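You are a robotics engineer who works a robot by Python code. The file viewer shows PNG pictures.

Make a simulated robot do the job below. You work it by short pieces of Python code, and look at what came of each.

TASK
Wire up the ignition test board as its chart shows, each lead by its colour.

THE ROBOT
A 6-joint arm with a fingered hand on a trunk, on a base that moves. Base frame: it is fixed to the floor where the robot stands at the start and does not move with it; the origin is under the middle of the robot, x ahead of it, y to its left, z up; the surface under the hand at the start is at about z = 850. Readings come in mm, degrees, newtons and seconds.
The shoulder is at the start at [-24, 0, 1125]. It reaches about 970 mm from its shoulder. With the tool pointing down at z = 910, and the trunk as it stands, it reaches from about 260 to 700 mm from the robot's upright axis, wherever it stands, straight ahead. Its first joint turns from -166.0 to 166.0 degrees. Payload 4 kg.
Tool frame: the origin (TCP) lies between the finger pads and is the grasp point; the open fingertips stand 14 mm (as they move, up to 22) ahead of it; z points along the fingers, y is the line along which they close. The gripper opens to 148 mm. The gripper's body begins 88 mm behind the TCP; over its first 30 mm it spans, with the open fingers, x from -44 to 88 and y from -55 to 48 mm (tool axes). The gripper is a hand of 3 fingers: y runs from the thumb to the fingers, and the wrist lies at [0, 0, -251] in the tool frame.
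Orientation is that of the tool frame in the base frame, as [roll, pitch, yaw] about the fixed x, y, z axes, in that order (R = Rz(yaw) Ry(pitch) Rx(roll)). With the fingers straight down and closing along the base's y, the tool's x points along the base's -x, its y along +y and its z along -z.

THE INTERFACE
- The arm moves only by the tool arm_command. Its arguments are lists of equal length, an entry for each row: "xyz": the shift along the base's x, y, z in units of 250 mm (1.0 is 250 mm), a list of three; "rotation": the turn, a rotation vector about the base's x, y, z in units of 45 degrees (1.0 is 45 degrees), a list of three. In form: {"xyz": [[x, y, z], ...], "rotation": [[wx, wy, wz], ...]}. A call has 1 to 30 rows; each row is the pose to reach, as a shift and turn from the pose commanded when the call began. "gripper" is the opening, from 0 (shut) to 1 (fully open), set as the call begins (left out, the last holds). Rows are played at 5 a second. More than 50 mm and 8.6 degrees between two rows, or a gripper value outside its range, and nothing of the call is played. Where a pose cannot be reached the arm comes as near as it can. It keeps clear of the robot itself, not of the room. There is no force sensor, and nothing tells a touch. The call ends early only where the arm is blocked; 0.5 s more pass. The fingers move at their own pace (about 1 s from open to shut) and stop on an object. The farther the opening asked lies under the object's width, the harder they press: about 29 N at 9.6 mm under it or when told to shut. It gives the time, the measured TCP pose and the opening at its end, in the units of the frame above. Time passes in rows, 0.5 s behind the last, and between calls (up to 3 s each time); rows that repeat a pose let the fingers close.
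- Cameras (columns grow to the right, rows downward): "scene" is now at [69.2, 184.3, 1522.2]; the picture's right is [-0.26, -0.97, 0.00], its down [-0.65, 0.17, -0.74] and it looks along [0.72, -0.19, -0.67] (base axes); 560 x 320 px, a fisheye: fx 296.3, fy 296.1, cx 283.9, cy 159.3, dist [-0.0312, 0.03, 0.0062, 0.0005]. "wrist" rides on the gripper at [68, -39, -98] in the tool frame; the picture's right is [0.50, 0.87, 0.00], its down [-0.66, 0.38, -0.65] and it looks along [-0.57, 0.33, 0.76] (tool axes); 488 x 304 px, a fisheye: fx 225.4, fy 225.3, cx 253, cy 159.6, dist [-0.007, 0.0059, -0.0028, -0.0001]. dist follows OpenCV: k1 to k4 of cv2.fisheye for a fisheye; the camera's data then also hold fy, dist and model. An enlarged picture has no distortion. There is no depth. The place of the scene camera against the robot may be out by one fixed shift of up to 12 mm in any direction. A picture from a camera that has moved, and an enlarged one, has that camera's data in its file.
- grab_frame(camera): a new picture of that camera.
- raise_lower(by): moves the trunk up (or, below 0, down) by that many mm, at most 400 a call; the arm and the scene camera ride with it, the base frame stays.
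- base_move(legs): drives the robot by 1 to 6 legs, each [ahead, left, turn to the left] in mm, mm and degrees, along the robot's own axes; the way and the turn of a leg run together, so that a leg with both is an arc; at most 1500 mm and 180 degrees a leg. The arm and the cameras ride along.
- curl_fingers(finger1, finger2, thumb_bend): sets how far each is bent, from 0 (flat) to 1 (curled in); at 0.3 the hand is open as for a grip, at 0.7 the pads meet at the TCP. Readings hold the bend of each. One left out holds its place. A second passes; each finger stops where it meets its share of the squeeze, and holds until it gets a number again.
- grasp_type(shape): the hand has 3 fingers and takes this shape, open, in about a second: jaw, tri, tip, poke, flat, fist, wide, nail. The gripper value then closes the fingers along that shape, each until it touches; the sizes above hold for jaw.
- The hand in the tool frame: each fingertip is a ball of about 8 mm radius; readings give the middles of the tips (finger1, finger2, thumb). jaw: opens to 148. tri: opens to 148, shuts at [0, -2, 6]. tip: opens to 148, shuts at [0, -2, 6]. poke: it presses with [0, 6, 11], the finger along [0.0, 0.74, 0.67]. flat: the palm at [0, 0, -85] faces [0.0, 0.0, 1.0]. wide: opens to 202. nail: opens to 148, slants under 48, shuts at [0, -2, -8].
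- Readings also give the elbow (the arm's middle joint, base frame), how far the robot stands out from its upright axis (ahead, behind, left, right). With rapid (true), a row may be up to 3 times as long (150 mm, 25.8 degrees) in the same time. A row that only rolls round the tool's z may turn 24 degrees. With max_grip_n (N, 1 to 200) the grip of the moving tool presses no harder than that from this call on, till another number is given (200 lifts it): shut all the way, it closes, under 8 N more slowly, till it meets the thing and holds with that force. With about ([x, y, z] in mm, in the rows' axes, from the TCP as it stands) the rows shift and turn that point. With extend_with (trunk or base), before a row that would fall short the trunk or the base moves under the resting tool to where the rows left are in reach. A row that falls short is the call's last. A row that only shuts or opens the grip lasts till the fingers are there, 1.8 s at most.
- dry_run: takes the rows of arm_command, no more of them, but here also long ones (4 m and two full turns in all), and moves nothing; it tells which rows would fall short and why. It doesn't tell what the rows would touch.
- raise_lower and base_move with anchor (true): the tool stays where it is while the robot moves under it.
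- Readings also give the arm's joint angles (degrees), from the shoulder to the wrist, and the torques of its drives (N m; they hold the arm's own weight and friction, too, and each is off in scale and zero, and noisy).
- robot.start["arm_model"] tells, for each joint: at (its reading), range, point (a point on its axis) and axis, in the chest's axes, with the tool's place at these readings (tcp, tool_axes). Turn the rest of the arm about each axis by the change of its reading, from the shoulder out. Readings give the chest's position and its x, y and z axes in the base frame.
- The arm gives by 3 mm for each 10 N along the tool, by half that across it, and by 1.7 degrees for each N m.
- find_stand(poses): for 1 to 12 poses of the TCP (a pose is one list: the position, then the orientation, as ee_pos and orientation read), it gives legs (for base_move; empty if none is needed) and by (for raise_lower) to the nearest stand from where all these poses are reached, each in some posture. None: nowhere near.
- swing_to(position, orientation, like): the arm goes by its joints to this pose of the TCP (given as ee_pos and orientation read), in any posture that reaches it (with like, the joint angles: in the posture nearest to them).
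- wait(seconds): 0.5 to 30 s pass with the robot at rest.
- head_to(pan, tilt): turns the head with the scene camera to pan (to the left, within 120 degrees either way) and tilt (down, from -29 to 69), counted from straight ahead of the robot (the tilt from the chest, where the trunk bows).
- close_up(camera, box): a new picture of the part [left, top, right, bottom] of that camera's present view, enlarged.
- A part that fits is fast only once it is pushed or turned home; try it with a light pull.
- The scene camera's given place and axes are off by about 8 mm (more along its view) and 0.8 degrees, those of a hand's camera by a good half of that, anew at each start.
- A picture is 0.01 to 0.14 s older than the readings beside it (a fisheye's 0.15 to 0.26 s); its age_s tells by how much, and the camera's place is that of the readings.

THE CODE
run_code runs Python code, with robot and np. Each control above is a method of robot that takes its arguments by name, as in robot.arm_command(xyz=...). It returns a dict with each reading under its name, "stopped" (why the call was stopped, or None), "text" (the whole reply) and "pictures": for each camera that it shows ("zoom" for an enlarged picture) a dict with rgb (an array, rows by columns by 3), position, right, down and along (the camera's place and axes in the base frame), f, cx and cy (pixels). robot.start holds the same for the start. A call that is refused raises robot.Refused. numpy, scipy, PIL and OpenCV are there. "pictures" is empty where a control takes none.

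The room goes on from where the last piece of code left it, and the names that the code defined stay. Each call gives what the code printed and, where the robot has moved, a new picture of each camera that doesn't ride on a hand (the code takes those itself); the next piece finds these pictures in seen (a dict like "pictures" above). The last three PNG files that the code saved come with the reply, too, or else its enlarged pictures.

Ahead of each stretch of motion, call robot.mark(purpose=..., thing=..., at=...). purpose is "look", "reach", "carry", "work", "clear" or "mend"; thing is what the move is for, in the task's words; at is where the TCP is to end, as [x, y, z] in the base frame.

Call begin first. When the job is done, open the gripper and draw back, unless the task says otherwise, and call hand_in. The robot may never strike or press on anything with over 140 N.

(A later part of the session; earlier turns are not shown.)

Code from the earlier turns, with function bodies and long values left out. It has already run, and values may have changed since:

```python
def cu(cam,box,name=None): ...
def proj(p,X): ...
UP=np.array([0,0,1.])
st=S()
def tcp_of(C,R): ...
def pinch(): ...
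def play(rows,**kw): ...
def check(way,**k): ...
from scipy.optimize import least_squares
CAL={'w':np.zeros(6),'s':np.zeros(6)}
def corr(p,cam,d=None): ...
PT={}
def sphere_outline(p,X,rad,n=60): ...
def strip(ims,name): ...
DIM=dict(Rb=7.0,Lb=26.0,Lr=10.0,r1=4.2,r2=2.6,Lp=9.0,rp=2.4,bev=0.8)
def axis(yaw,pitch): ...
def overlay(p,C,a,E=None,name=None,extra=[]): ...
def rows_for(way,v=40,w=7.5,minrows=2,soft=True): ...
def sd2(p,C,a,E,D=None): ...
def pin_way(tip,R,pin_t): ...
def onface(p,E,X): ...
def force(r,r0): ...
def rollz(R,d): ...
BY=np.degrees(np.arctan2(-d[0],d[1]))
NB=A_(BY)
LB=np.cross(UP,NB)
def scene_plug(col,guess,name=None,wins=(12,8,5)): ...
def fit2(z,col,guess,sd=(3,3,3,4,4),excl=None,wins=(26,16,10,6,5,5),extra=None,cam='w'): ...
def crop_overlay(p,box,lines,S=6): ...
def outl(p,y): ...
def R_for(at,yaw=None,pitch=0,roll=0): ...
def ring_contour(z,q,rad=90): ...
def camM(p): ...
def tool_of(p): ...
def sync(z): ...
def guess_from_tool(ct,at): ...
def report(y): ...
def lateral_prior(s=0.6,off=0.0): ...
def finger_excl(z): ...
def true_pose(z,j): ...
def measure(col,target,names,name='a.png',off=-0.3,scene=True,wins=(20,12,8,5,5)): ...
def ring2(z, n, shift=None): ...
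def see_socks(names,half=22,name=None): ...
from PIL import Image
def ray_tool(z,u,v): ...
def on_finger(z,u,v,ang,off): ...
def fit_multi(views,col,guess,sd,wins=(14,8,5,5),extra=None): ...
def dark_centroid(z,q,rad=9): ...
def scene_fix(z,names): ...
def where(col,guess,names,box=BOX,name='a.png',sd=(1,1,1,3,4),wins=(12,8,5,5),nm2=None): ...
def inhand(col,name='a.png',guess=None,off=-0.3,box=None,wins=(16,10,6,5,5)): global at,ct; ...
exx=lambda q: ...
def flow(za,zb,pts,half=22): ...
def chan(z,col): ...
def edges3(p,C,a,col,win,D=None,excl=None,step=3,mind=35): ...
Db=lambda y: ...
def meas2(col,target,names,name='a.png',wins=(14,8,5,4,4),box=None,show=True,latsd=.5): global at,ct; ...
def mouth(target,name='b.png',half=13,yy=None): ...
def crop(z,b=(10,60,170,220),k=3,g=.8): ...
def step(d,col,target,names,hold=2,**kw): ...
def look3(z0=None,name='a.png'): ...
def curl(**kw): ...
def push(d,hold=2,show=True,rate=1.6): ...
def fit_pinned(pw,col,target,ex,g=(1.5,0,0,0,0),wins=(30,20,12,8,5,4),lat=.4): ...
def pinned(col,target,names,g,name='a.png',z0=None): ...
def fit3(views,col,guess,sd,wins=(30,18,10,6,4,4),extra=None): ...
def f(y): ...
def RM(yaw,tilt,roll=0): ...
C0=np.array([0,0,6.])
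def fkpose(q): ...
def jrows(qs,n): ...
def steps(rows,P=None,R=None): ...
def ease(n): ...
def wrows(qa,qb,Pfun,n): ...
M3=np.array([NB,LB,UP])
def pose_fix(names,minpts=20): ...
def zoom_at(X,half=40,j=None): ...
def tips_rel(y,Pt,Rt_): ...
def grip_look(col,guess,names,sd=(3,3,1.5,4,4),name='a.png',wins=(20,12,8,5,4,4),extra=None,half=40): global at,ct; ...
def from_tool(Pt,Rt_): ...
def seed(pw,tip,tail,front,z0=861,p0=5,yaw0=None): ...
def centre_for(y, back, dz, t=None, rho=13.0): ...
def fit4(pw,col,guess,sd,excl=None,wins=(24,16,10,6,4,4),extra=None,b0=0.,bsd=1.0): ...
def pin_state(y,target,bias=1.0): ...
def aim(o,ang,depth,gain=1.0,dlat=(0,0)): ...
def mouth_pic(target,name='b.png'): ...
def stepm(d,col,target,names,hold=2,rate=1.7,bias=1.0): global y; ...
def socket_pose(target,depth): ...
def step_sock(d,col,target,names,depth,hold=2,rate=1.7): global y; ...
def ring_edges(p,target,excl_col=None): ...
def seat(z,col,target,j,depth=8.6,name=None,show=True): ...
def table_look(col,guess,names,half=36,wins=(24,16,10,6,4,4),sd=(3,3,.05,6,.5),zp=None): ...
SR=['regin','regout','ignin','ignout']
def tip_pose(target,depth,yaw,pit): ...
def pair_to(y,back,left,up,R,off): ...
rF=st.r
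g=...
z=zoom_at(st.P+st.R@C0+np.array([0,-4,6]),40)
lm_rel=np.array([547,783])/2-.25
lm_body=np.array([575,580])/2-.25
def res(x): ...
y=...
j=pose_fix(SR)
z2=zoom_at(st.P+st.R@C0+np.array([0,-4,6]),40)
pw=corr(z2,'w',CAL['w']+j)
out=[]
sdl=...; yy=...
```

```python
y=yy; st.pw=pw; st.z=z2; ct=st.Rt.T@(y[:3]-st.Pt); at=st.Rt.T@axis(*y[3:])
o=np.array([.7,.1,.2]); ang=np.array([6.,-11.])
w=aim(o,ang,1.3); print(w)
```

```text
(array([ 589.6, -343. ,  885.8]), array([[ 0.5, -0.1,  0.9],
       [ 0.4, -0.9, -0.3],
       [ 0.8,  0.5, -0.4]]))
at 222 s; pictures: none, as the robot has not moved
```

```python
robot.mark(purpose='mend',thing='yellow lead plug into REGULATOR IN',at=list(map(float,tcp_of(*w))))
w1=aim(o,ang,1.0,.5); check([w1,w],v=5,w=3)
r=play(rows_for([w1,w],5,3)+[(tcp_of(*w),w[1])]); rF=st.r; print(st.r['joint angles'])
def look_in(col,target,names,guess=from_tool,sdl=1.0,half=44,wins=(24,16,10,6,4,4)):
    global y,ct,at
    j=pose_fix(names); z=zoom_at(st.P+st.R@C0,half); pw=corr(z,'w',CAL['w']+j); Pt,Rt_=true_pose(z,j); st.Pt,st.Rt,st.z,st.pw=Pt,Rt_,z,pw; print('true-cmd',M3@(Pt-st.P))
    g=guess(Pt,Rt_) if callable(guess) else guess
    ex=(lambda y:(M3@(y[:3]+21.6*axis(*y[3:])-PT[target]))[1:]/sdl) if sdl else None
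    y,Es=fit3([(pw,None,.5,1)],col,g,(3,3,3,6,6),wins=wins,extra=ex); tips_rel(y,Pt,Rt_); o,ang=pin_state(y,target,0)
    ct=Rt_.T@(y[:3]-Pt); at=Rt_.T@axis(*y[3:])
    strip([Image.fromarray(z['rgb']),overlay(pw,y[:3],axis(*y[3:]),np.vstack(list(Es[0].values())),None,extra=[(sphere_outline(pw,Pt+Rt_@w_,8),'red') for w_ in np.array(st.r['fingertips'])])],'a.png'); return o,ang
o,ang=look_in('y','regin',SR,sdl=2)
```

```text
every row is in reach
t 223.9 rows 9 pinch cmd [ 589.6 -343.   885.8] meas-cmd [ 1.2 -0.6 -0.2] rot err [-0.1  0.1  0. ] tips [[12.9, 7.6, 5.9], [-8.9, 6.1, 5.8], [0.0, -8.4, 5.4]] [0.66, 0.68, 0.69]
[32.3, 50.4, 0.0, 106.9, -14.6, -54.1, 68.7]
seen [('regout', 31), ('ignin', 36)]
pose error [ 0.78 -1.13 -0.45  0.04  0.02  0.02] rms 0.24
true-cmd [1.7 1.7 2.1]
Traceback (most recent call last):
  File "code205", line 12, in <module>
    o,ang=look_in('y','regin',SR,sdl=2)
          ~~~~~~~^^^^^^^^^^^^^^^^^^^^^^
  File "code205", line 9, in look_in
    y,Es=fit3([(pw,None,.5,1)],col,g,(3,3,3,6,6),wins=wins,extra=ex); tips_rel(y,Pt,Rt_); o,ang=pin_state(y,target,0)
         ~~~~^^^^^^^^^^^^^^^^^^^^^^^^^^^^^^^^^^^^^^^^^^^^^^^^^^^^^^^
  File "code132", line 5, in fit3
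    s=least_squares(lambda y:np.r_[np.concatenate([sd2(p,y[:3],axis(*y[3:]),E)*w for (p,ex,w,k),E in zip(views,Es) if sum(len(e) for e in E.values())]),(y-x0)/sd,extra(y) if extra else []],y,loss='soft_l1',f_scale=.3); y=s.x
  File "code132", line 5, in <lambda>
    s=least_squares(lambda y:np.r_[np.concatenate([sd2(p,y[:3],axis(*y[3:]),E)*w for (p,ex,w,k),E in zip(views,Es) if sum(len(e) for e in E.values())]),(y-x0)/sd,extra(y) if extra else []],y,loss='soft_l1',f_scale=.3); y=s.x
                                   ~~~~~~~~~~~~~~^^^^^^^^^^^^^^^^^^^^^^^^^^^^^^^^^^^^^^^^^^^^^^^^^^^^^^^^^^^^^^^^^^^^^^^^^^^^^^^^^^^^^^^^^^^^^^^^^^^^^^
ValueError: need at least one array to concatenate
at 224 s; pictures: scene, 1158_zoom.png, 1159_zoom.png, 1161_zoom.png
```

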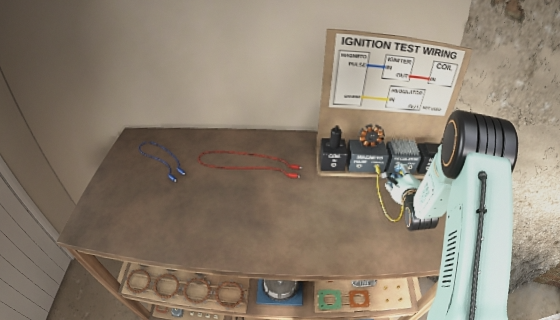

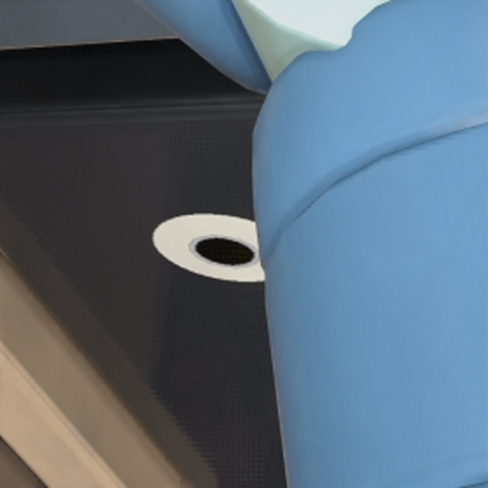

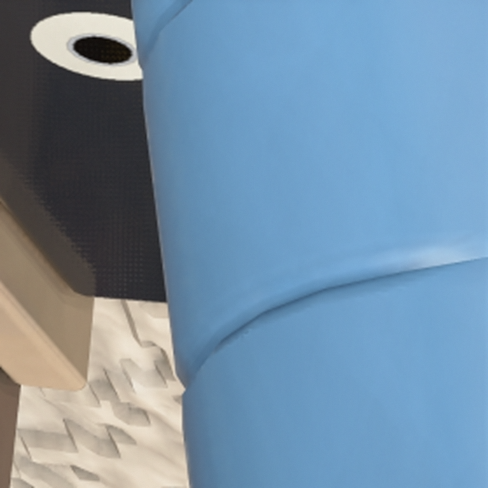

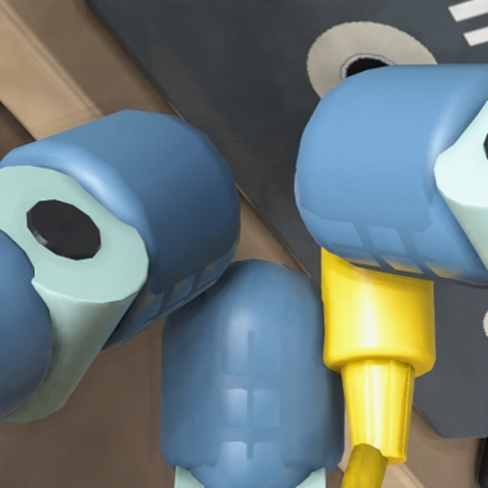

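```python
z=zoom_at(st.P+st.R@C0+np.array([0,-8,-3]),80); pw=corr(z,'w',CAL['w']+st.j)
w0=robot.grab_frame(camera='wrist')['pictures']['wrist']
Image.fromarray(w0['rgb']).resize((976,608),Image.BICUBIC).save('b.png')
out=[]
for g in [tip_pose('regin',0,22,-12),tip_pose('regin',-2,28,-5)]:
  try:
    yy,Es=fit3([(pw,None,.5,1)],'y',g,(6,6,6,15,15),wins=(40,30,20,12,8,5,4)); pin_state(yy,'regin',0); tips_rel(yy,st.Pt,st.Rt)
    out.append(overlay(pw,yy[:3],axis(*yy[3:]),np.vstack(list(Es[0].values())),None))
  except Exception as e: print(e)
strip([Image.fromarray(z['rgb'])]+out,'a.png')
```

```text
fit [ 594.07 -354.3   895.93   16.25    4.02] [75] [np.float64(0.18)]
pin tip (in,left,up) [-2.64  4.32  3.23] axis (left,up) [33.37  4.02]
f1,f2,thumb,centre from plug (ahead,left,up) [[5.8, 9.3, 5.6], [-6.9, 6.0, -11.9], [3.2, 19.7, -11.9], [0.7, 12.6, -8.1]]
fit [ 594.14 -354.69  895.7    15.6     3.64] [75] [np.float64(0.23)]
pin tip (in,left,up) [-2.32  3.77  2.85] axis (left,up) [32.72  3.64]
f1,f2,thumb,centre from plug (ahead,left,up) [[5.7, 9.8, 5.9], [-6.8, 6.3, -11.7], [3.1, 20.1, -11.7], [0.7, 13.1, -7.8]]
at 224 s; pictures: b.png, a.png
```

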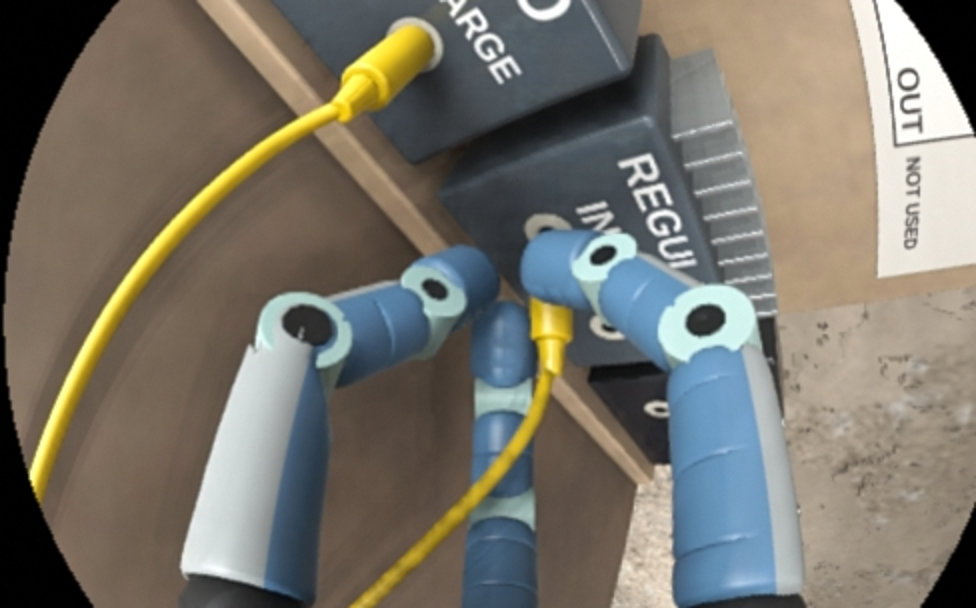

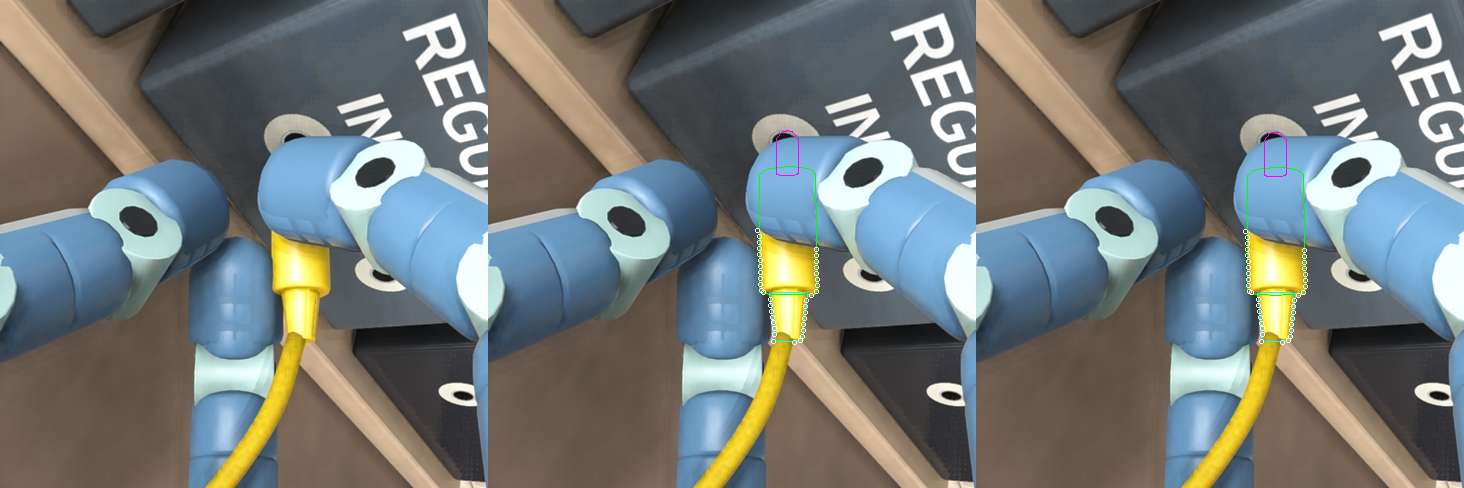

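```python
R=RM(BY+3,57); c=pinch()-1.5*NB+2*LB; c[2]=872
robot.mark(purpose='mend',thing='yellow lead plug (set down on the ledge for a new grip)',at=list(map(float,tcp_of(c,R))))
r=play(rows_for([(c,R)],6,4)); rF=st.r
curl(finger1=.6,finger2=.6,thumb_bend=.6)
def wide_pic(name='b.png'):
    w0=robot.grab_frame(camera='wrist')['pictures']['wrist']; Image.fromarray(w0['rgb']).resize((976,608),Image.BICUBIC).save(name)
wide_pic(); z=zoom_at(st.P+st.R@C0,70); Image.fromarray(z['rgb']).save('a.png')
```

```text
t 225.7 rows 7 pinch cmd [ 588.8 -340.6  872. ] meas-cmd [-0.2 -1.5  1.3] rot err [-0.2 -0.  -0.1] tips [[15.4, 7.9, 5.6], [-8.7, 4.9, 5.1], [0.0, -8.4, 5.4]] [0.65, 0.68, 0.69]
226.9 [[24.3, 14.0, 6.1], [-23.5, 13.4, 6.5], [-0.5, -26.5, 5.8]] [0.59, 0.6, 0.6] force [-1.1  0.6  0.3]
at 227 s; pictures: scene, b.png, a.png
```

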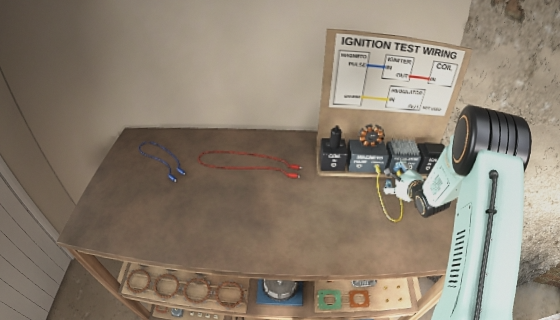

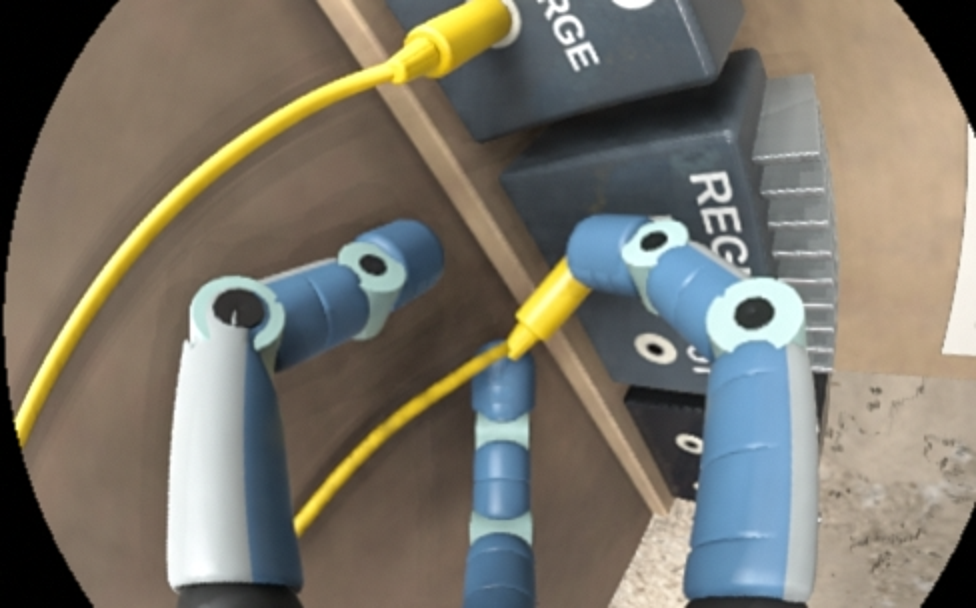

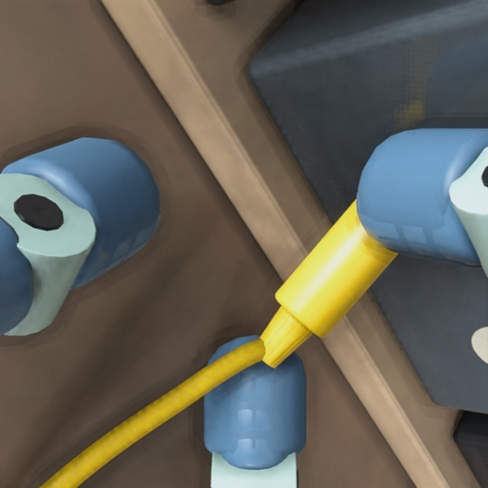

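```python
j=pose_fix(SR+['charge'],15); z=zoom_at(st.P+st.R@C0+np.array([3,-12,4]),50); pw=corr(z,'w',CAL['w']+j); st.Pt,st.Rt=true_pose(z,j)
out=[]
for g in [tip_pose('regin',0,22,30),tip_pose('regin',-1,25,40)]:
  try:
    yy,Es=fit3([(pw,None,.5,1)],'y',g,(8,8,8,20,20),wins=(50,40,30,20,12,8,5,4)); pin_state(yy,'regin',0); tips_rel(yy,st.Pt,st.Rt)
    out.append(overlay(pw,yy[:3],axis(*yy[3:]),np.vstack(list(Es[0].values())),None))
  except Exception as e: print(e)
strip([Image.fromarray(z['rgb'])]+out,'a.png'); zs=cu('scene',[375,155,420,195],'c.png')
```

```text
seen [('regout', 60), ('ignin', 37)]
pose error [ 0.22 -2.45 -0.89  0.04 -0.02  0.07] rms 0.23
fit [ 596.26 -351.83  884.16    3.21   31.99] [180] [np.float64(0.09)]
pin tip (in,left,up) [-2.09  1.83  1.38] axis (left,up) [20.33 31.99]
f1,f2,thumb,centre from plug (ahead,left,up) [[15.3, 7.5, 6.3], [-27.3, -8.3, -8.5], [-16.1, 35.9, -15.3], [-9.6, 12.0, -5.9]]
fit [ 591.66 -353.82  879.26   44.13   50.52] [151] [np.float64(1.38)]
pin tip (in,left,up) [-16.47   4.26   1.71] axis (left,up) [61.25 50.52]
f1,f2,thumb,centre from plug (ahead,left,up) [[24.9, -2.4, -1.4], [-22.4, 4.2, 0.8], [2.4, 28.9, -29.1], [1.6, 10.5, -10.0]]
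at 227 s; pictures: a.png, c.png
```

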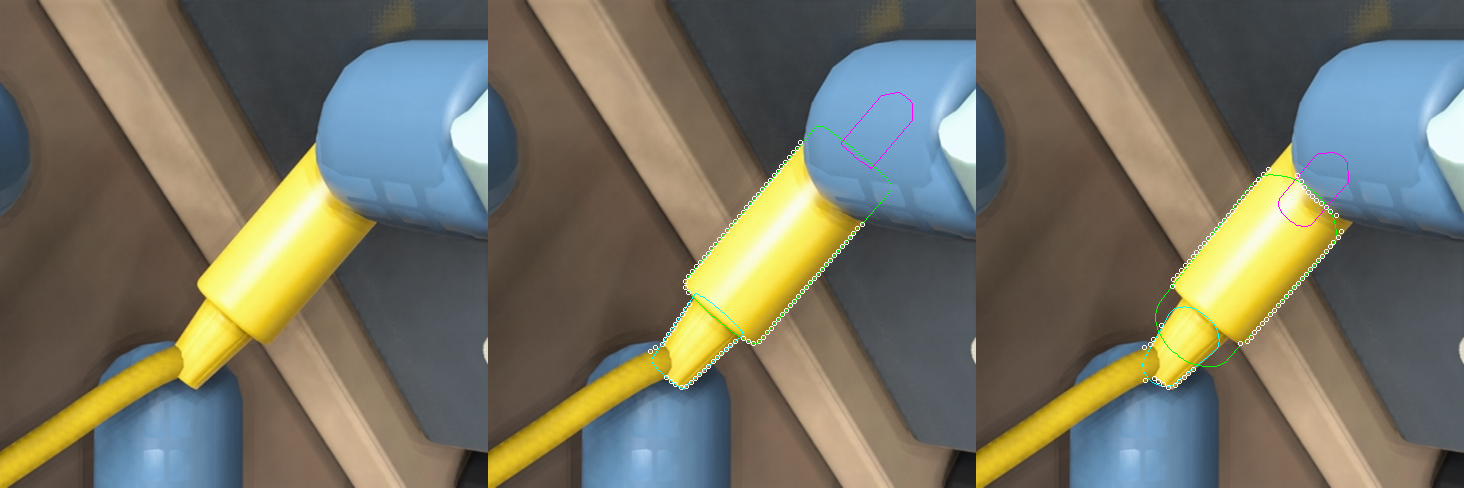

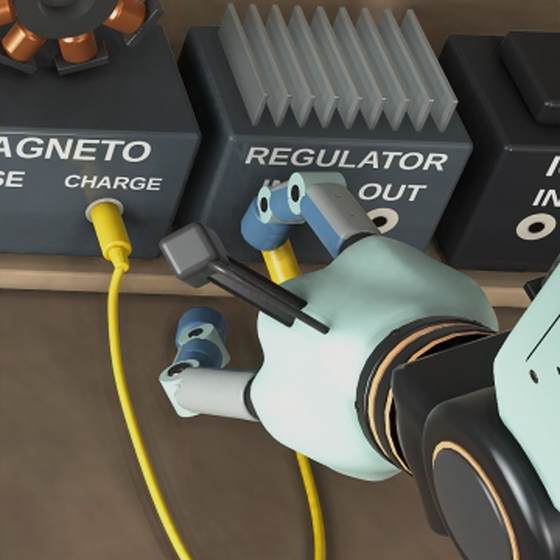

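```python
import linecache
ks=sorted([k for k in linecache.cache if k.startswith('code')],key=lambda s:int(s[4:]))
print(len(ks))
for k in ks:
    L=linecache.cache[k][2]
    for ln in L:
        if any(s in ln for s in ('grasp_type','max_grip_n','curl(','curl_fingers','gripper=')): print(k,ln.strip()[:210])
```

```text
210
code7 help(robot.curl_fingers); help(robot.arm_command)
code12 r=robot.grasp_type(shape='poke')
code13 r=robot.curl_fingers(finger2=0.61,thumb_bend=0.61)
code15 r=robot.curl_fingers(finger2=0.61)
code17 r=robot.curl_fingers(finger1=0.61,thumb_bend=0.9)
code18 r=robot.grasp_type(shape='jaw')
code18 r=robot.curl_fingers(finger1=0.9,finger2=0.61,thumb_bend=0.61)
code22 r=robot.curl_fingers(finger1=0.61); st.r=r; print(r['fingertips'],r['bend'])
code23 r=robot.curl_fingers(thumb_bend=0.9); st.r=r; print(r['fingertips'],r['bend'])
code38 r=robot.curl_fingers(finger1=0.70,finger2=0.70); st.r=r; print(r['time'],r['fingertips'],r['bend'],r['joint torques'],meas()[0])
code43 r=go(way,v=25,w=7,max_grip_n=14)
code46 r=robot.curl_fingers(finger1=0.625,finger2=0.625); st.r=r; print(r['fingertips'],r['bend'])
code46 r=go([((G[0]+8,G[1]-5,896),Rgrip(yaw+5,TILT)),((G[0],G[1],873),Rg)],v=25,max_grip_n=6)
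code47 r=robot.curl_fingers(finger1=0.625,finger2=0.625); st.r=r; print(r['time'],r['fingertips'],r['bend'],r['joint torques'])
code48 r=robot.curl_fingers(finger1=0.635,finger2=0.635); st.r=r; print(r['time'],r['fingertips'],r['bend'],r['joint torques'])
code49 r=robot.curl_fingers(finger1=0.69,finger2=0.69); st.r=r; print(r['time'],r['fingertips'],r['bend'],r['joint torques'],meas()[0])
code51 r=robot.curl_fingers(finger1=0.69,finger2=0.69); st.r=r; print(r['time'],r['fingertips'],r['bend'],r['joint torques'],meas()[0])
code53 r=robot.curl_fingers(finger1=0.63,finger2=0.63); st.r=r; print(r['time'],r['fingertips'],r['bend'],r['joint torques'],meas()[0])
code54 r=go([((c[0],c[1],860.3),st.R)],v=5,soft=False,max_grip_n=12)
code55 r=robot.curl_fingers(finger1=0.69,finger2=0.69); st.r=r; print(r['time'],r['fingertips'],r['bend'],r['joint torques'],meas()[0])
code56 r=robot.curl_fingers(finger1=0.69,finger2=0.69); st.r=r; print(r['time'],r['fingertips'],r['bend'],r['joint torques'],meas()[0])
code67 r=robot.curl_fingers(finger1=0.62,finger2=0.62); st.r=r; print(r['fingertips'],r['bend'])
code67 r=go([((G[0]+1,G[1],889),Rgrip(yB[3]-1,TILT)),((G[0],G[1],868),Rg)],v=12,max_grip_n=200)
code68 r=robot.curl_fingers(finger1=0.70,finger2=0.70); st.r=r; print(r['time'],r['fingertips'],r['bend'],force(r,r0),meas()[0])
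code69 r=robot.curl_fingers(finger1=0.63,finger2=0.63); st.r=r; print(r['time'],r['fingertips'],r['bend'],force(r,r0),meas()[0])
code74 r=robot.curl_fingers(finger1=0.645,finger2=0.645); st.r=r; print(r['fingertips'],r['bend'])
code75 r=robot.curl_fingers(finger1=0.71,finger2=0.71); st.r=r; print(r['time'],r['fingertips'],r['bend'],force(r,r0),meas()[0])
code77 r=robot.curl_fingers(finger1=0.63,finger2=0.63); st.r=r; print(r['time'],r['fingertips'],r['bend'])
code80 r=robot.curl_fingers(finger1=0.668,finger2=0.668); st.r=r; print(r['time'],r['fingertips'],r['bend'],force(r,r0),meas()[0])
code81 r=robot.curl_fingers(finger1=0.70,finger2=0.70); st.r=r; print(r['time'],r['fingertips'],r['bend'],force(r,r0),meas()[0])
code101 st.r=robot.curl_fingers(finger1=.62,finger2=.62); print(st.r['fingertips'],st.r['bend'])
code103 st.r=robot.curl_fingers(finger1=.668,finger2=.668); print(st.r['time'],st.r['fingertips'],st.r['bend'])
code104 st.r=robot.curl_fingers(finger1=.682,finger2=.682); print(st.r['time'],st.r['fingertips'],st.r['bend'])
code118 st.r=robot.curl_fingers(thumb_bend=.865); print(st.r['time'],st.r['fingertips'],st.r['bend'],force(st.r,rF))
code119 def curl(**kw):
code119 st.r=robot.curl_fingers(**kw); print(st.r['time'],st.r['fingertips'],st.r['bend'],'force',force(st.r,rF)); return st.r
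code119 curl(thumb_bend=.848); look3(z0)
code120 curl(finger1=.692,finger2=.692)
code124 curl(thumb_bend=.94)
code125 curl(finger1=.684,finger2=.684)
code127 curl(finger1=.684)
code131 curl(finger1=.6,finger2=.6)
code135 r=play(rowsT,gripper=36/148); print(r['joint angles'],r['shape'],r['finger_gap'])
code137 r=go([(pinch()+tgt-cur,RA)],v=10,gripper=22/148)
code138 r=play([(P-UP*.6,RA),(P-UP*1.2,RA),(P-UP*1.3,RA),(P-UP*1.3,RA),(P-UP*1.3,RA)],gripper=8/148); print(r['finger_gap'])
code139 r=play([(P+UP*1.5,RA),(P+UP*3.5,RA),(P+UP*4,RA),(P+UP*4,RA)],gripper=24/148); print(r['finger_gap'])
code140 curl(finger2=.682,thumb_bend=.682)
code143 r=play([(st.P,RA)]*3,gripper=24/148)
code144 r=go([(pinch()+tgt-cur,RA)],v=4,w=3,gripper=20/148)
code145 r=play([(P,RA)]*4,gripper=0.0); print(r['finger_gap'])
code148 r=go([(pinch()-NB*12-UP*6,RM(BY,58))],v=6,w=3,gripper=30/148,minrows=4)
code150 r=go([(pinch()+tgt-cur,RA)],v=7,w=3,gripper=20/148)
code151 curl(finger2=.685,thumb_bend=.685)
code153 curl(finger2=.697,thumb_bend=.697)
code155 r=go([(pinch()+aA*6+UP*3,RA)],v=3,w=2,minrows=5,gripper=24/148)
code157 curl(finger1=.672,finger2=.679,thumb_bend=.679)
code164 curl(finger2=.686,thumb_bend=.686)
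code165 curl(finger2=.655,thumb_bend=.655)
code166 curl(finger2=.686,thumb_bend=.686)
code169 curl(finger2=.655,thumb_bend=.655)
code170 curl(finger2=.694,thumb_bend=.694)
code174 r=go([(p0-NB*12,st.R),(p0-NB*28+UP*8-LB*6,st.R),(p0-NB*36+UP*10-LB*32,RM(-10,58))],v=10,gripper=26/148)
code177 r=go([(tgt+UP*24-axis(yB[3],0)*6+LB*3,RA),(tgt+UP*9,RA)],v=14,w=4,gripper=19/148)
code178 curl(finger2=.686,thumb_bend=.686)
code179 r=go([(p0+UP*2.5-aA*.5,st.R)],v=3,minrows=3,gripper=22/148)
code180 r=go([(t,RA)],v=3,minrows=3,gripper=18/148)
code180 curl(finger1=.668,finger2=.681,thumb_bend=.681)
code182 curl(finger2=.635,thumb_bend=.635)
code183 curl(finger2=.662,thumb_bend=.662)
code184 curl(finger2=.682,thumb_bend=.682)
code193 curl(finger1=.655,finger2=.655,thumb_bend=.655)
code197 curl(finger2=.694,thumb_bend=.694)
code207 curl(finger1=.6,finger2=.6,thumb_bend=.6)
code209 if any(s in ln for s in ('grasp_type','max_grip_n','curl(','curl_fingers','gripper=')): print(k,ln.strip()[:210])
at 227 s; pictures: none, as the robot has not moved
```

```python
f2t=np.array(st.r['fingertips'][1]); R=RM(BY+4,64); X=st.P+st.R@f2t+UP*2.5+NB*.5
w=pin_way(X,R,f2t); print(M3@(w[0]-PT['regin']))
robot.mark(purpose='mend',thing='yellow lead plug (lift its tail back in line with REGULATOR IN)',at=list(map(float,tcp_of(*w))))
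r=play(rows_for([w],4,3.5)); print(force(r,rF))
curl(finger1=.55)
curl(finger2=.685,thumb_bend=.685)
def hang_look(col,target,names,gs,half=55,sdl=1.0):
    global y
    j=pose_fix(names,15); z=zoom_at(PT[target]-NB*22-UP*8,half); pw=corr(z,'w',CAL['w']+j); st.Pt,st.Rt=true_pose(z,j); st.z,st.pw=z,pw; print('true-cmd',M3@(st.Pt-st.P))
    ex=lambda y:(M3@(y[:3]+21.6*axis(*y[3:])-PT[target]))[1:]/sdl
    best=None
    for g in gs:
        try:
            yy,Es=fit3([(pw,None,.5,1)],col,tip_pose(target,*g),(6,6,6,15,15),wins=(40,30,20,12,8,5,4),extra=ex); E=Es[0]; e=np.abs(sd2(pw,yy[:3],axis(*yy[3:]),E)); sc=(e<.8).sum()
            if best is None or sc>best[0]: best=(sc,yy,E)
        except Exception as e: print('no fit')
    if best is None: Image.fromarray(z['rgb']).save('a.png'); return None,None
    _,y,E=best; tips_rel(y,st.Pt,st.Rt)
    strip([Image.fromarray(z['rgb']),overlay(pw,y[:3],axis(*y[3:]),np.vstack(list(E.values())),None,extra=[(sphere_outline(pw,st.Pt+st.Rt@w_,8),'red') for w_ in np.array(st.r['fingertips'])])],'a.png')
    return pin_state(y,target,0)
o,ang=hang_look('y','regin',SR+['charge'],[(0,0,20),(0,12,20),(0,20,10),(0,-5,28)]); wide_pic()
```

```text
[-31.1   4.  -18.9]
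t 228.2 rows 6 pinch cmd [ 587.4 -340.2  875.3] meas-cmd [ 0.2 -0.2 -0.9] rot err [ 0.   0.2 -0.2] tips [[23.1, 13.4, 5.8], [-23.4, 14.4, 6.4], [-0.5, -26.5, 5.8]] [0.6, 0.6, 0.6]
[-1.5  1.1  0.5]
229.1 [[31.3, 16.6, 6.3], [-23.4, 14.4, 6.4], [-0.5, -26.5, 5.8]] [0.55, 0.6, 0.6] force [-1.   0.4  0.7]
230.0 [[31.3, 16.6, 6.3], [-10.8, 5.9, 6.1], [0.4, -11.9, 6.2]] [0.55, 0.67, 0.68] force [-3.   0.9  1.7]
seen [('regout', 60), ('ignin', 60), ('ignout', 34)]
pose error [ 1.35 -1.75 -0.39  0.08  0.02  0.02] rms 0.2
true-cmd [1.7 2.  1.1]
fit [ 596.21 -346.01  885.96  -17.8    22.75] [205] [np.float64(0.25)]
fit [ 596.22 -346.03  885.95  -17.74   22.83] [205] [np.float64(0.25)]
fit [ 587.39 -337.56  897.67  -16.65  -12.78] [83] [np.float64(2.13)]
fit [ 596.22 -346.03  885.94  -17.72   22.85] [205] [np.float64(0.25)]
f1,f2,thumb,centre from plug (ahead,left,up) [[15.2, 7.4, 17.6], [-15.5, -5.8, -10.1], [-16.4, 15.2, -9.0], [-11.5, 4.9, -5.5]]
pin tip (in,left,up) [-1.11  0.79  0.11] axis (left,up) [-0.62 22.83]
at 230 s; pictures: scene, a.png, b.png
```

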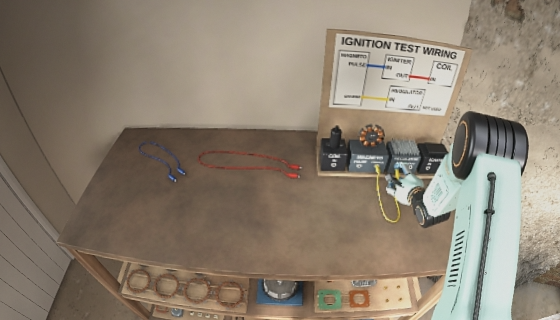

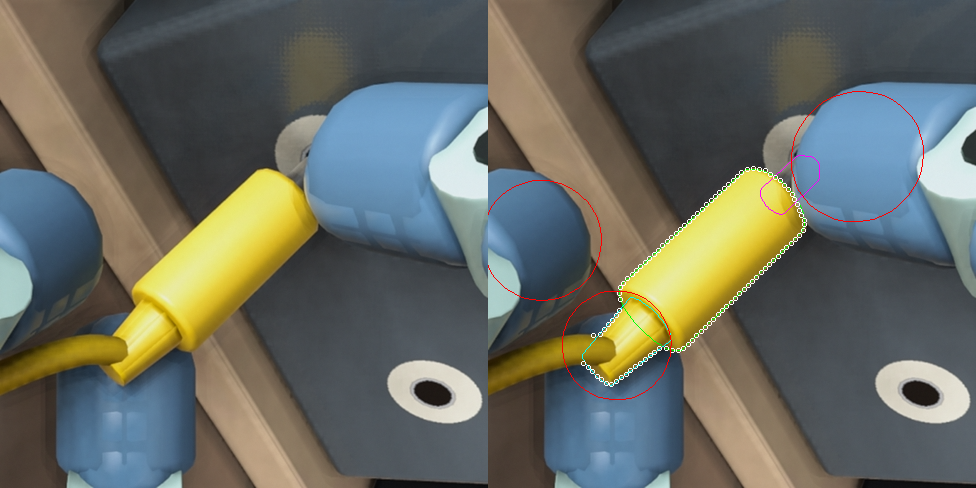

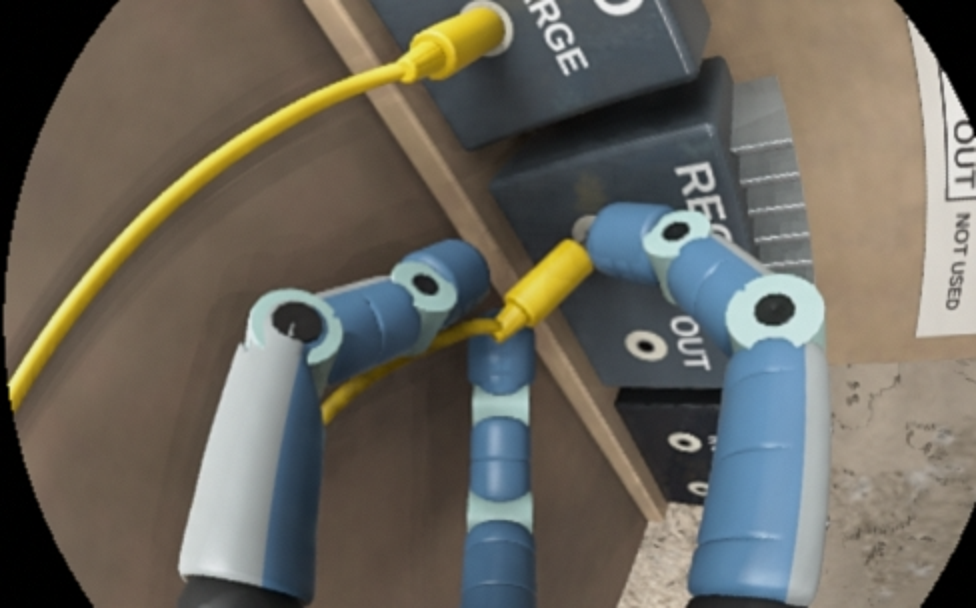

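```python
VM=np.array([-5.2,-3,6.])
def v_to(d,R,off=(1.7,1.6,1.4),target='regin'): return pin_way(PT[target]+M3.T@(np.array(d,float)-off),R,VM)
print('V now',M3@(st.Pt+st.Rt@VM-PT['regin']))
w=v_to((-29.5,-.5,-16.5),RM(BY+4,70))
r=play(rows_for([w],3.5,3)+[(tcp_of(*w),w[1])]); print(force(r,rF))
o,ang=hang_look('y','regin',SR,[(0,3,12),(0,12,8),(0,20,10)])
```

```text
V now [-32.1   5.8 -23.2]
t 231.5 rows 7 pinch cmd [ 587.6 -346.5  882. ] meas-cmd [-0.5 -0.5 -0.8] rot err [-0.2  0.1 -0.3] tips [[31.3, 16.6, 6.3], [-11.1, 5.0, 6.9], [0.4, -11.9, 6.2]] [0.55, 0.67, 0.68]
[-2.6  0.7  1. ]
seen [('regout', 45), ('ignin', 60), ('ignout', 60)]
pose error [ 1.06 -1.9   0.3   0.02  0.06  0.05] rms 0.2
true-cmd [1.8 1.3 1.9]
fit [ 593.99 -346.94  888.32  -17.74   -1.6 ] [177] [np.float64(0.29)]
fit [ 593.99 -346.94  888.32  -17.74   -1.6 ] [177] [np.float64(0.29)]
fit [ 593.99 -346.94  888.32  -17.74   -1.6 ] [177] [np.float64(0.29)]
f1,f2,thumb,centre from plug (ahead,left,up) [[6.9, 2.1, 29.0], [-4.9, -10.2, -11.5], [-6.7, 10.1, -10.0], [-4.3, -0.2, -4.5]]
pin tip (in,left,up) [-1.28 -0.76 -6.5 ] axis (left,up) [-0.62 -1.6 ]
at 232 s; pictures: scene, a.png
```

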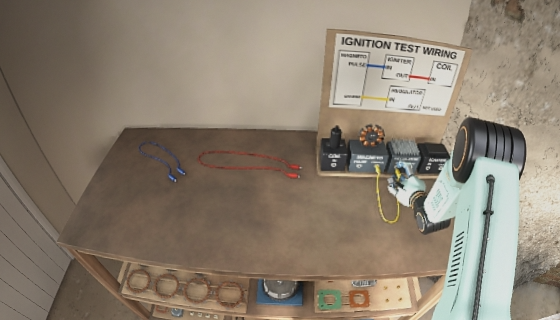

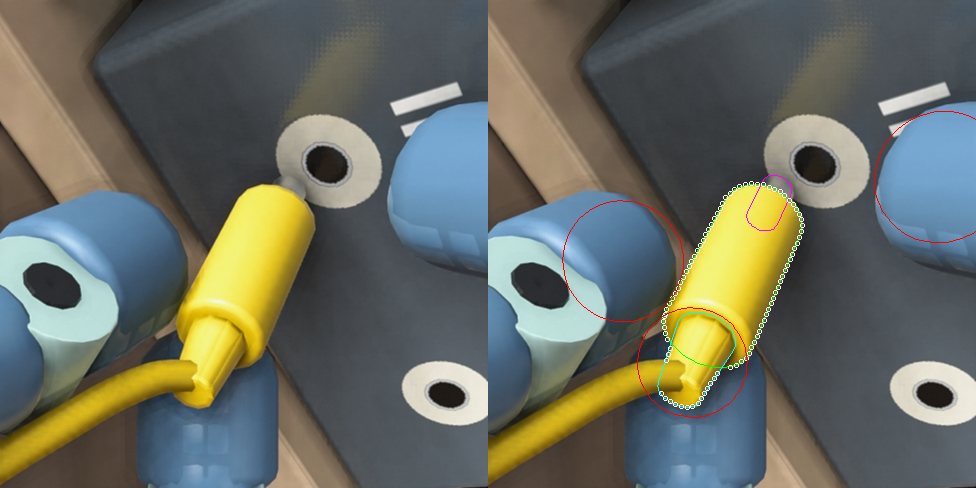

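```python
rF=st.r
curl(finger1=.66)
o,ang=look_in('y','regin',SR,guess=y,sdl=None); print('rel tilt',np.degrees(np.arcsin(at[2])))
```

```text
233.5 [[12.9, 6.5, 5.1], [-11.1, 5.9, 6.0], [0.4, -11.9, 6.2]] [0.67, 0.68, 0.68] force [-0.6  0.2  0.7]
seen [('regin', 36), ('regout', 14), ('ignin', 31)]
pose error [ 1.28 -1.72  0.5   0.03  0.04 -0.  ] rms 0.28
true-cmd [1.9 1.  1.9]
fit [ 592.   -348.1   884.14  -14.41   -8.06] [153] [np.float64(0.52)]
f1,f2,thumb,centre from plug (ahead,left,up) [[-0.6, 2.3, 13.7], [-3.8, -9.4, -7.1], [-3.9, 11.8, -6.2], [-2.7, 1.4, -0.6]]
pin tip (in,left,up) [ -3.07  -1.21 -13.1 ] axis (left,up) [ 2.71 -8.06]
rel tilt 78.0581446573098
at 234 s; pictures: scene, a.png
```

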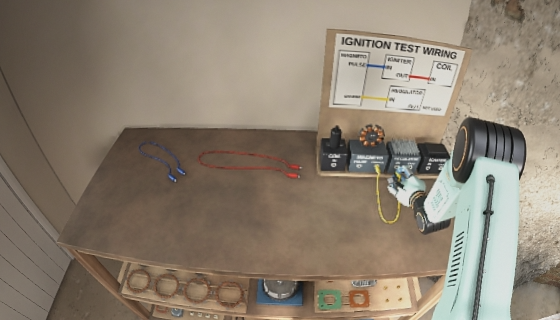

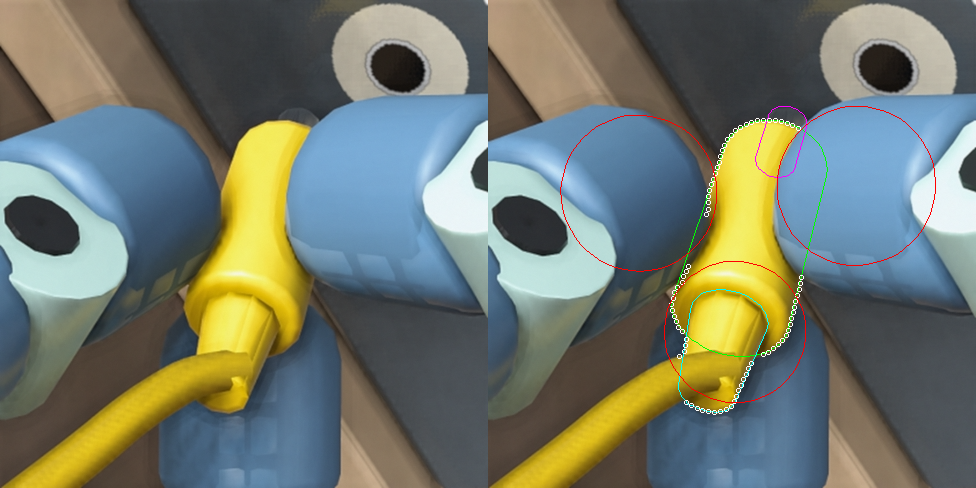

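```python
y=grip_look('y',y,SR,sd=(2,2,2,4,4),wins=(10,6,4,4)); o,ang=pin_state(y,'regin',.5)
w=aim(o,ang*[1,.8],-2.0); print(M3@(w[0]-PT['regin']),'tilt',np.degrees(np.arccos(-w[1][2,2])))
def lowest(C,R):
    # rough lowest points of palm, knuckles, wrist
    P=tcp_of(C,R); th=np.linspace(0,2*np.pi,36); ring=lambda r,z:np.c_[r*np.cos(th),r*np.sin(th),z+0*th]
    kn=np.array([[0,-58,-30],[-50,29,-30],[50,29,-30]])
    return [round(float((P+X@R.T)[:,2].min()-852-m),1) for X,m in ((ring(52,-90),0),(ring(52,-135),0),(kn,11),(ring(60,-251),0))]
print(lowest(*w),lowest(pinch(),st.R)); check([w],v=4,w=3)
```

```text
seen [('regin', 22), ('regout', 13), ('ignin', 31)]
pose error [ 1.31 -1.72  0.52  0.03  0.04 -0.  ] rms 0.32
true-cmd [1.9 0.9 1.9]
fit [ 591.89 -348.13  884.21  -13.93   -7.93] [104] [np.float64(0.31)]
f1,f2,thumb,centre from plug (ahead,left,up) [[-0.4, 2.3, 13.6], [-3.8, -9.3, -7.2], [-3.7, 11.9, -6.2], [-2.6, 1.4, -0.7]]
ct [0.3 1.9 8.3] rel tilt 78.0
pin tip (in,left,up) [ -2.8   -1.3  -13.24] axis (left,up) [ 3.19 -7.93]
[-28.5   0.7  -1.7] tilt 76.33471127208955
[12.8, 23.5, 9.6, 43.1] [14.1, 29.5, 4.0, 61.6]
every row is in reach
at 234 s; pictures: scene, a.png
```

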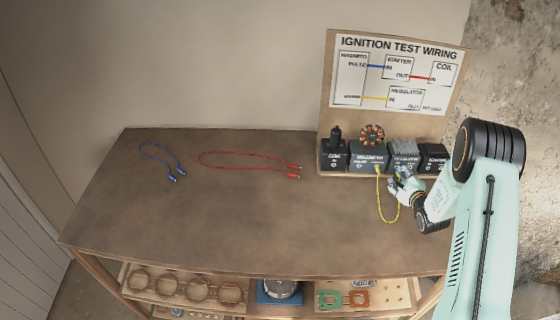

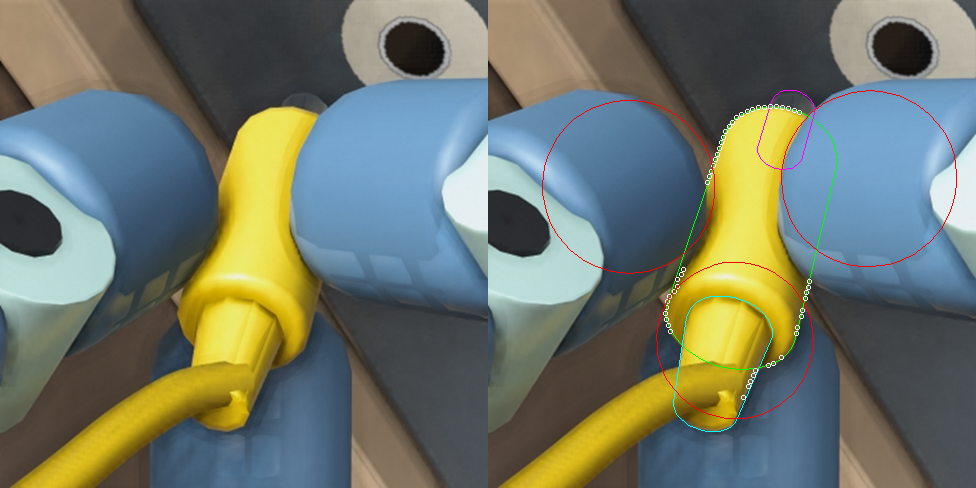

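```python
robot.mark(purpose='carry',thing='yellow lead plug to REGULATOR IN',at=list(map(float,tcp_of(*w))))
r=play(rows_for([w],4,3)+[(tcp_of(*w),w[1])]); print(force(r,rF),r['joint angles'])
y=grip_look('y',from_tool,SR,sd=(2,2,2,4,4),wins=(16,10,6,4,4)); o,ang=pin_state(y,'regin',.5); mouth_pic('regin')
```

```text
t 235.5 rows 7 pinch cmd [ 589.  -344.1  892.5] meas-cmd [ 0.1  0.3 -0.7] rot err [ 0.2 -0.2  0.2] tips [[13.3, 7.6, 6.8], [-9.4, 6.8, 7.2], [0.4, -11.9, 6.2]] [0.66, 0.68, 0.68]
[-0.4 -0.1  0.2] [34.9, 54.0, 0.0, 105.9, -20.9, -64.9, 69.1]
seen [('regout', 46), ('ignin', 58), ('ignout', 37)]
pose error [ 1.61 -1.81 -0.43  0.06  0.02  0.02] rms 0.18
true-cmd [1.6 1.4 1.7]
fit [ 593.73 -344.08  895.82  -13.98   -5.59] [88] [np.float64(0.23)]
f1,f2,thumb,centre from plug (ahead,left,up) [[0.2, 0.1, 13.2], [-2.6, -10.5, -6.7], [-2.9, 10.7, -7.4], [-2.8, 0.1, -1.8]]
ct [1.9 1.1 8.5] rel tilt 81.8
pin tip (in,left,up) [-2.11  3.1  -0.72] axis (left,up) [ 3.14 -5.59]
at 236 s; pictures: scene, a.png, b.png
```

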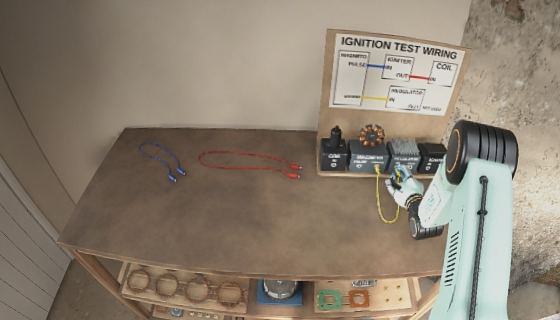

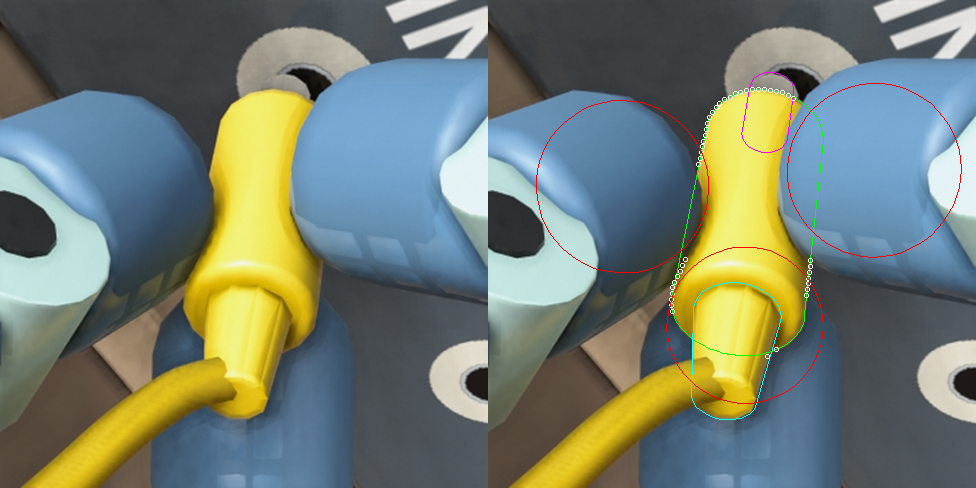

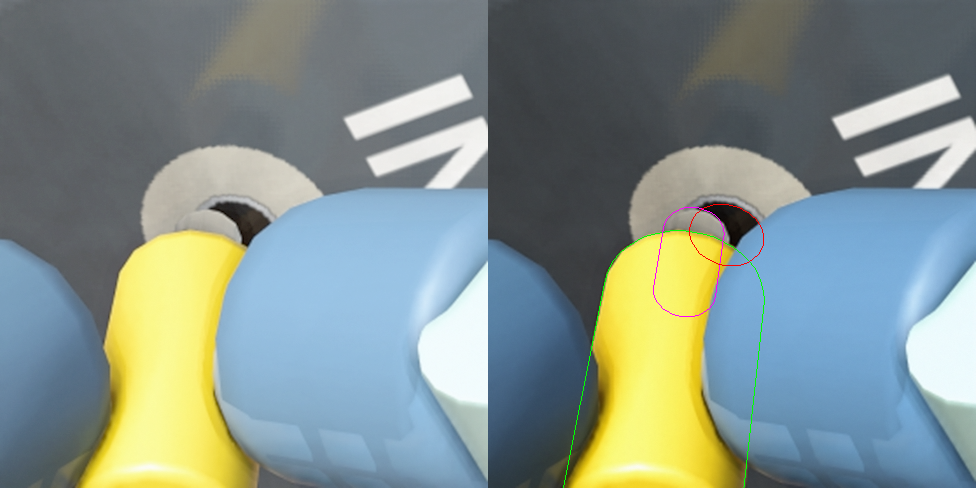

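```python
o=o+[0,-.3,.1]; w1=aim(o,np.array([3.,-1.5]),-1.6); w=aim(o,np.array([3.,-1.5]),0.2); print(lowest(*w))
robot.mark(purpose='work',thing='yellow lead plug into REGULATOR IN',at=list(map(float,tcp_of(*w)+NB*9)))
r=play(rows_for([w1,w],2.5,3)+[(tcp_of(*w),w[1])]); print(force(r,rF)); rF=st.r
y=grip_look('y',from_tool,SR,sd=(2,2,2,4,4),wins=(16,10,6,4,4)); o,ang=pin_state(y,'regin',.5); mouth_pic('regin')
```

```text
[10.1, 19.5, 8.5, 36.2]
t 236.4 rows 4 pinch cmd [ 590.7 -346.3  892.5] meas-cmd [-0.3  0.   0.9] rot err [-0.3  0.1  0. ] tips [[13.3, 7.6, 6.8], [-9.4, 6.8, 7.2], [0.4, -11.9, 6.2]] [0.66, 0.68, 0.68]
[-3.   0.4  1.7]
seen [('regout', 60), ('ignin', 60), ('ignout', 45)]
pose error [ 1.62 -1.78 -1.86  0.04  0.    0.04] rms 0.2
true-cmd [1.7 1.3 2.5]
fit [ 595.33 -346.3   896.57  -16.92   -5.67] [83] [np.float64(0.19)]
f1,f2,thumb,centre from plug (ahead,left,up) [[-0.0, 0.1, 13.3], [-2.3, -10.6, -6.6], [-2.5, 10.5, -7.5], [-2.5, 0.0, -1.9]]
ct [1.9 1.  8.3] rel tilt 83.2
pin tip (in,left,up) [0.1  0.31 0.01] axis (left,up) [ 0.2  -5.67]
at 236 s; pictures: scene, a.png, b.png
```

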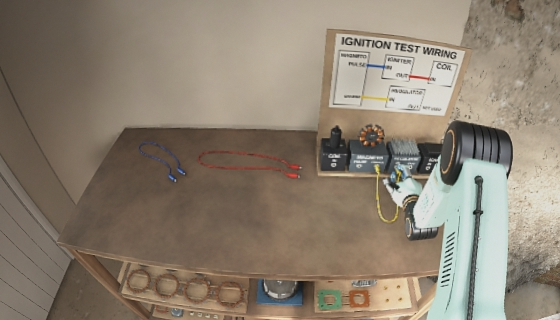

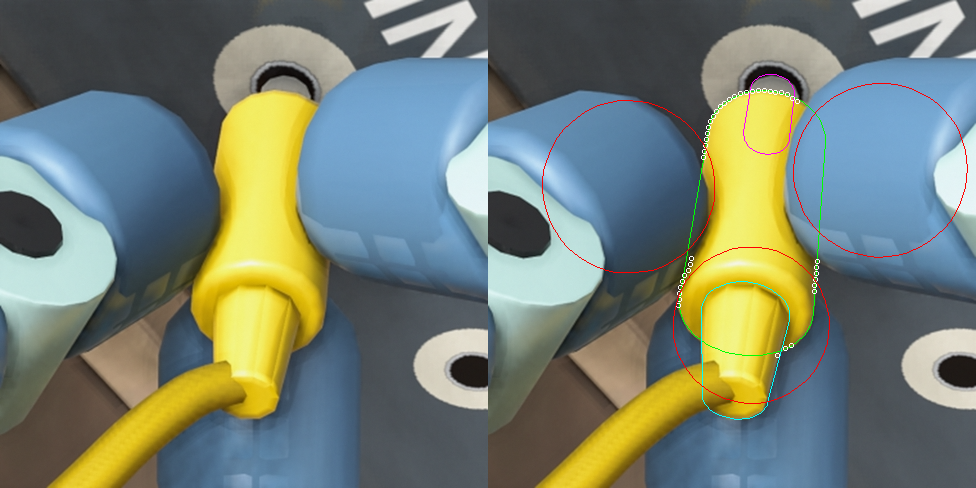

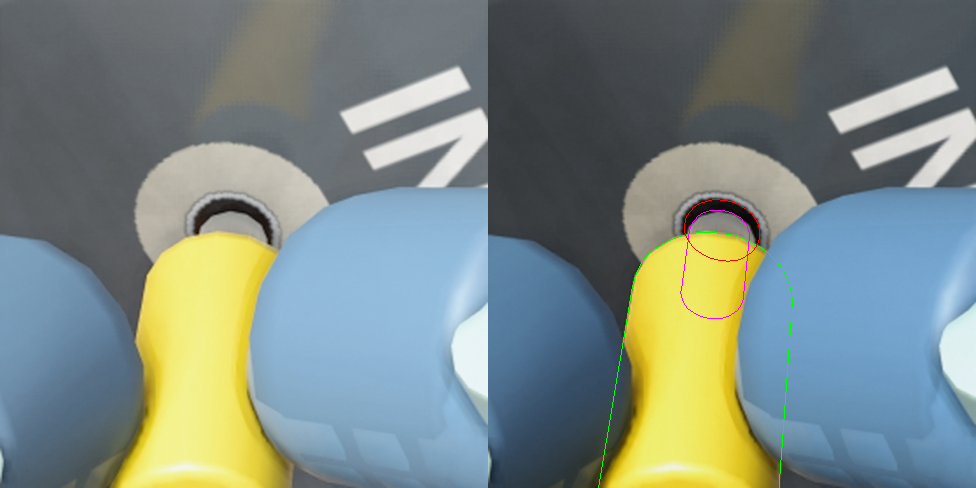

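```python
o,ang=stepm((4,0,-.7),'y','regin',SR,bias=.5)
```

```text
t 237.5 rows 5 pinch cmd [ 594.6 -347.4  891.8] meas-cmd [-2.5 -0.   0.5] rot err [-0.3  0.1  0. ] tips [[13.3, 7.6, 6.8], [-9.4, 6.8, 7.2], [0.3, -11.5, 4.4]] [0.66, 0.68, 0.68]
force [ 5.7  0.1 -1.7] lag [-2.4 -0.8  0.5]
seen [('regout', 53), ('ignin', 60), ('ignout', 44)]
pose error [ 2.43 -1.65 -0.46  0.1   0.03  0.02] rms 0.19
true-cmd [0.6 1.2 2.8]
fit [ 596.89 -346.78  896.58  -16.77   -5.5 ] [88] [np.float64(0.35)]
f1,f2,thumb,centre from plug (ahead,left,up) [[1.3, -0.1, 13.0], [-1.0, -10.7, -6.9], [-3.0, 10.1, -7.4], [-1.2, -0.1, -2.1]]
ct [2. 1. 7.] rel tilt 83.0
pin tip (in,left,up) [1.73 0.37 0.09] axis (left,up) [ 0.35 -5.5 ]
at 238 s; pictures: scene, a.png, b.png
```

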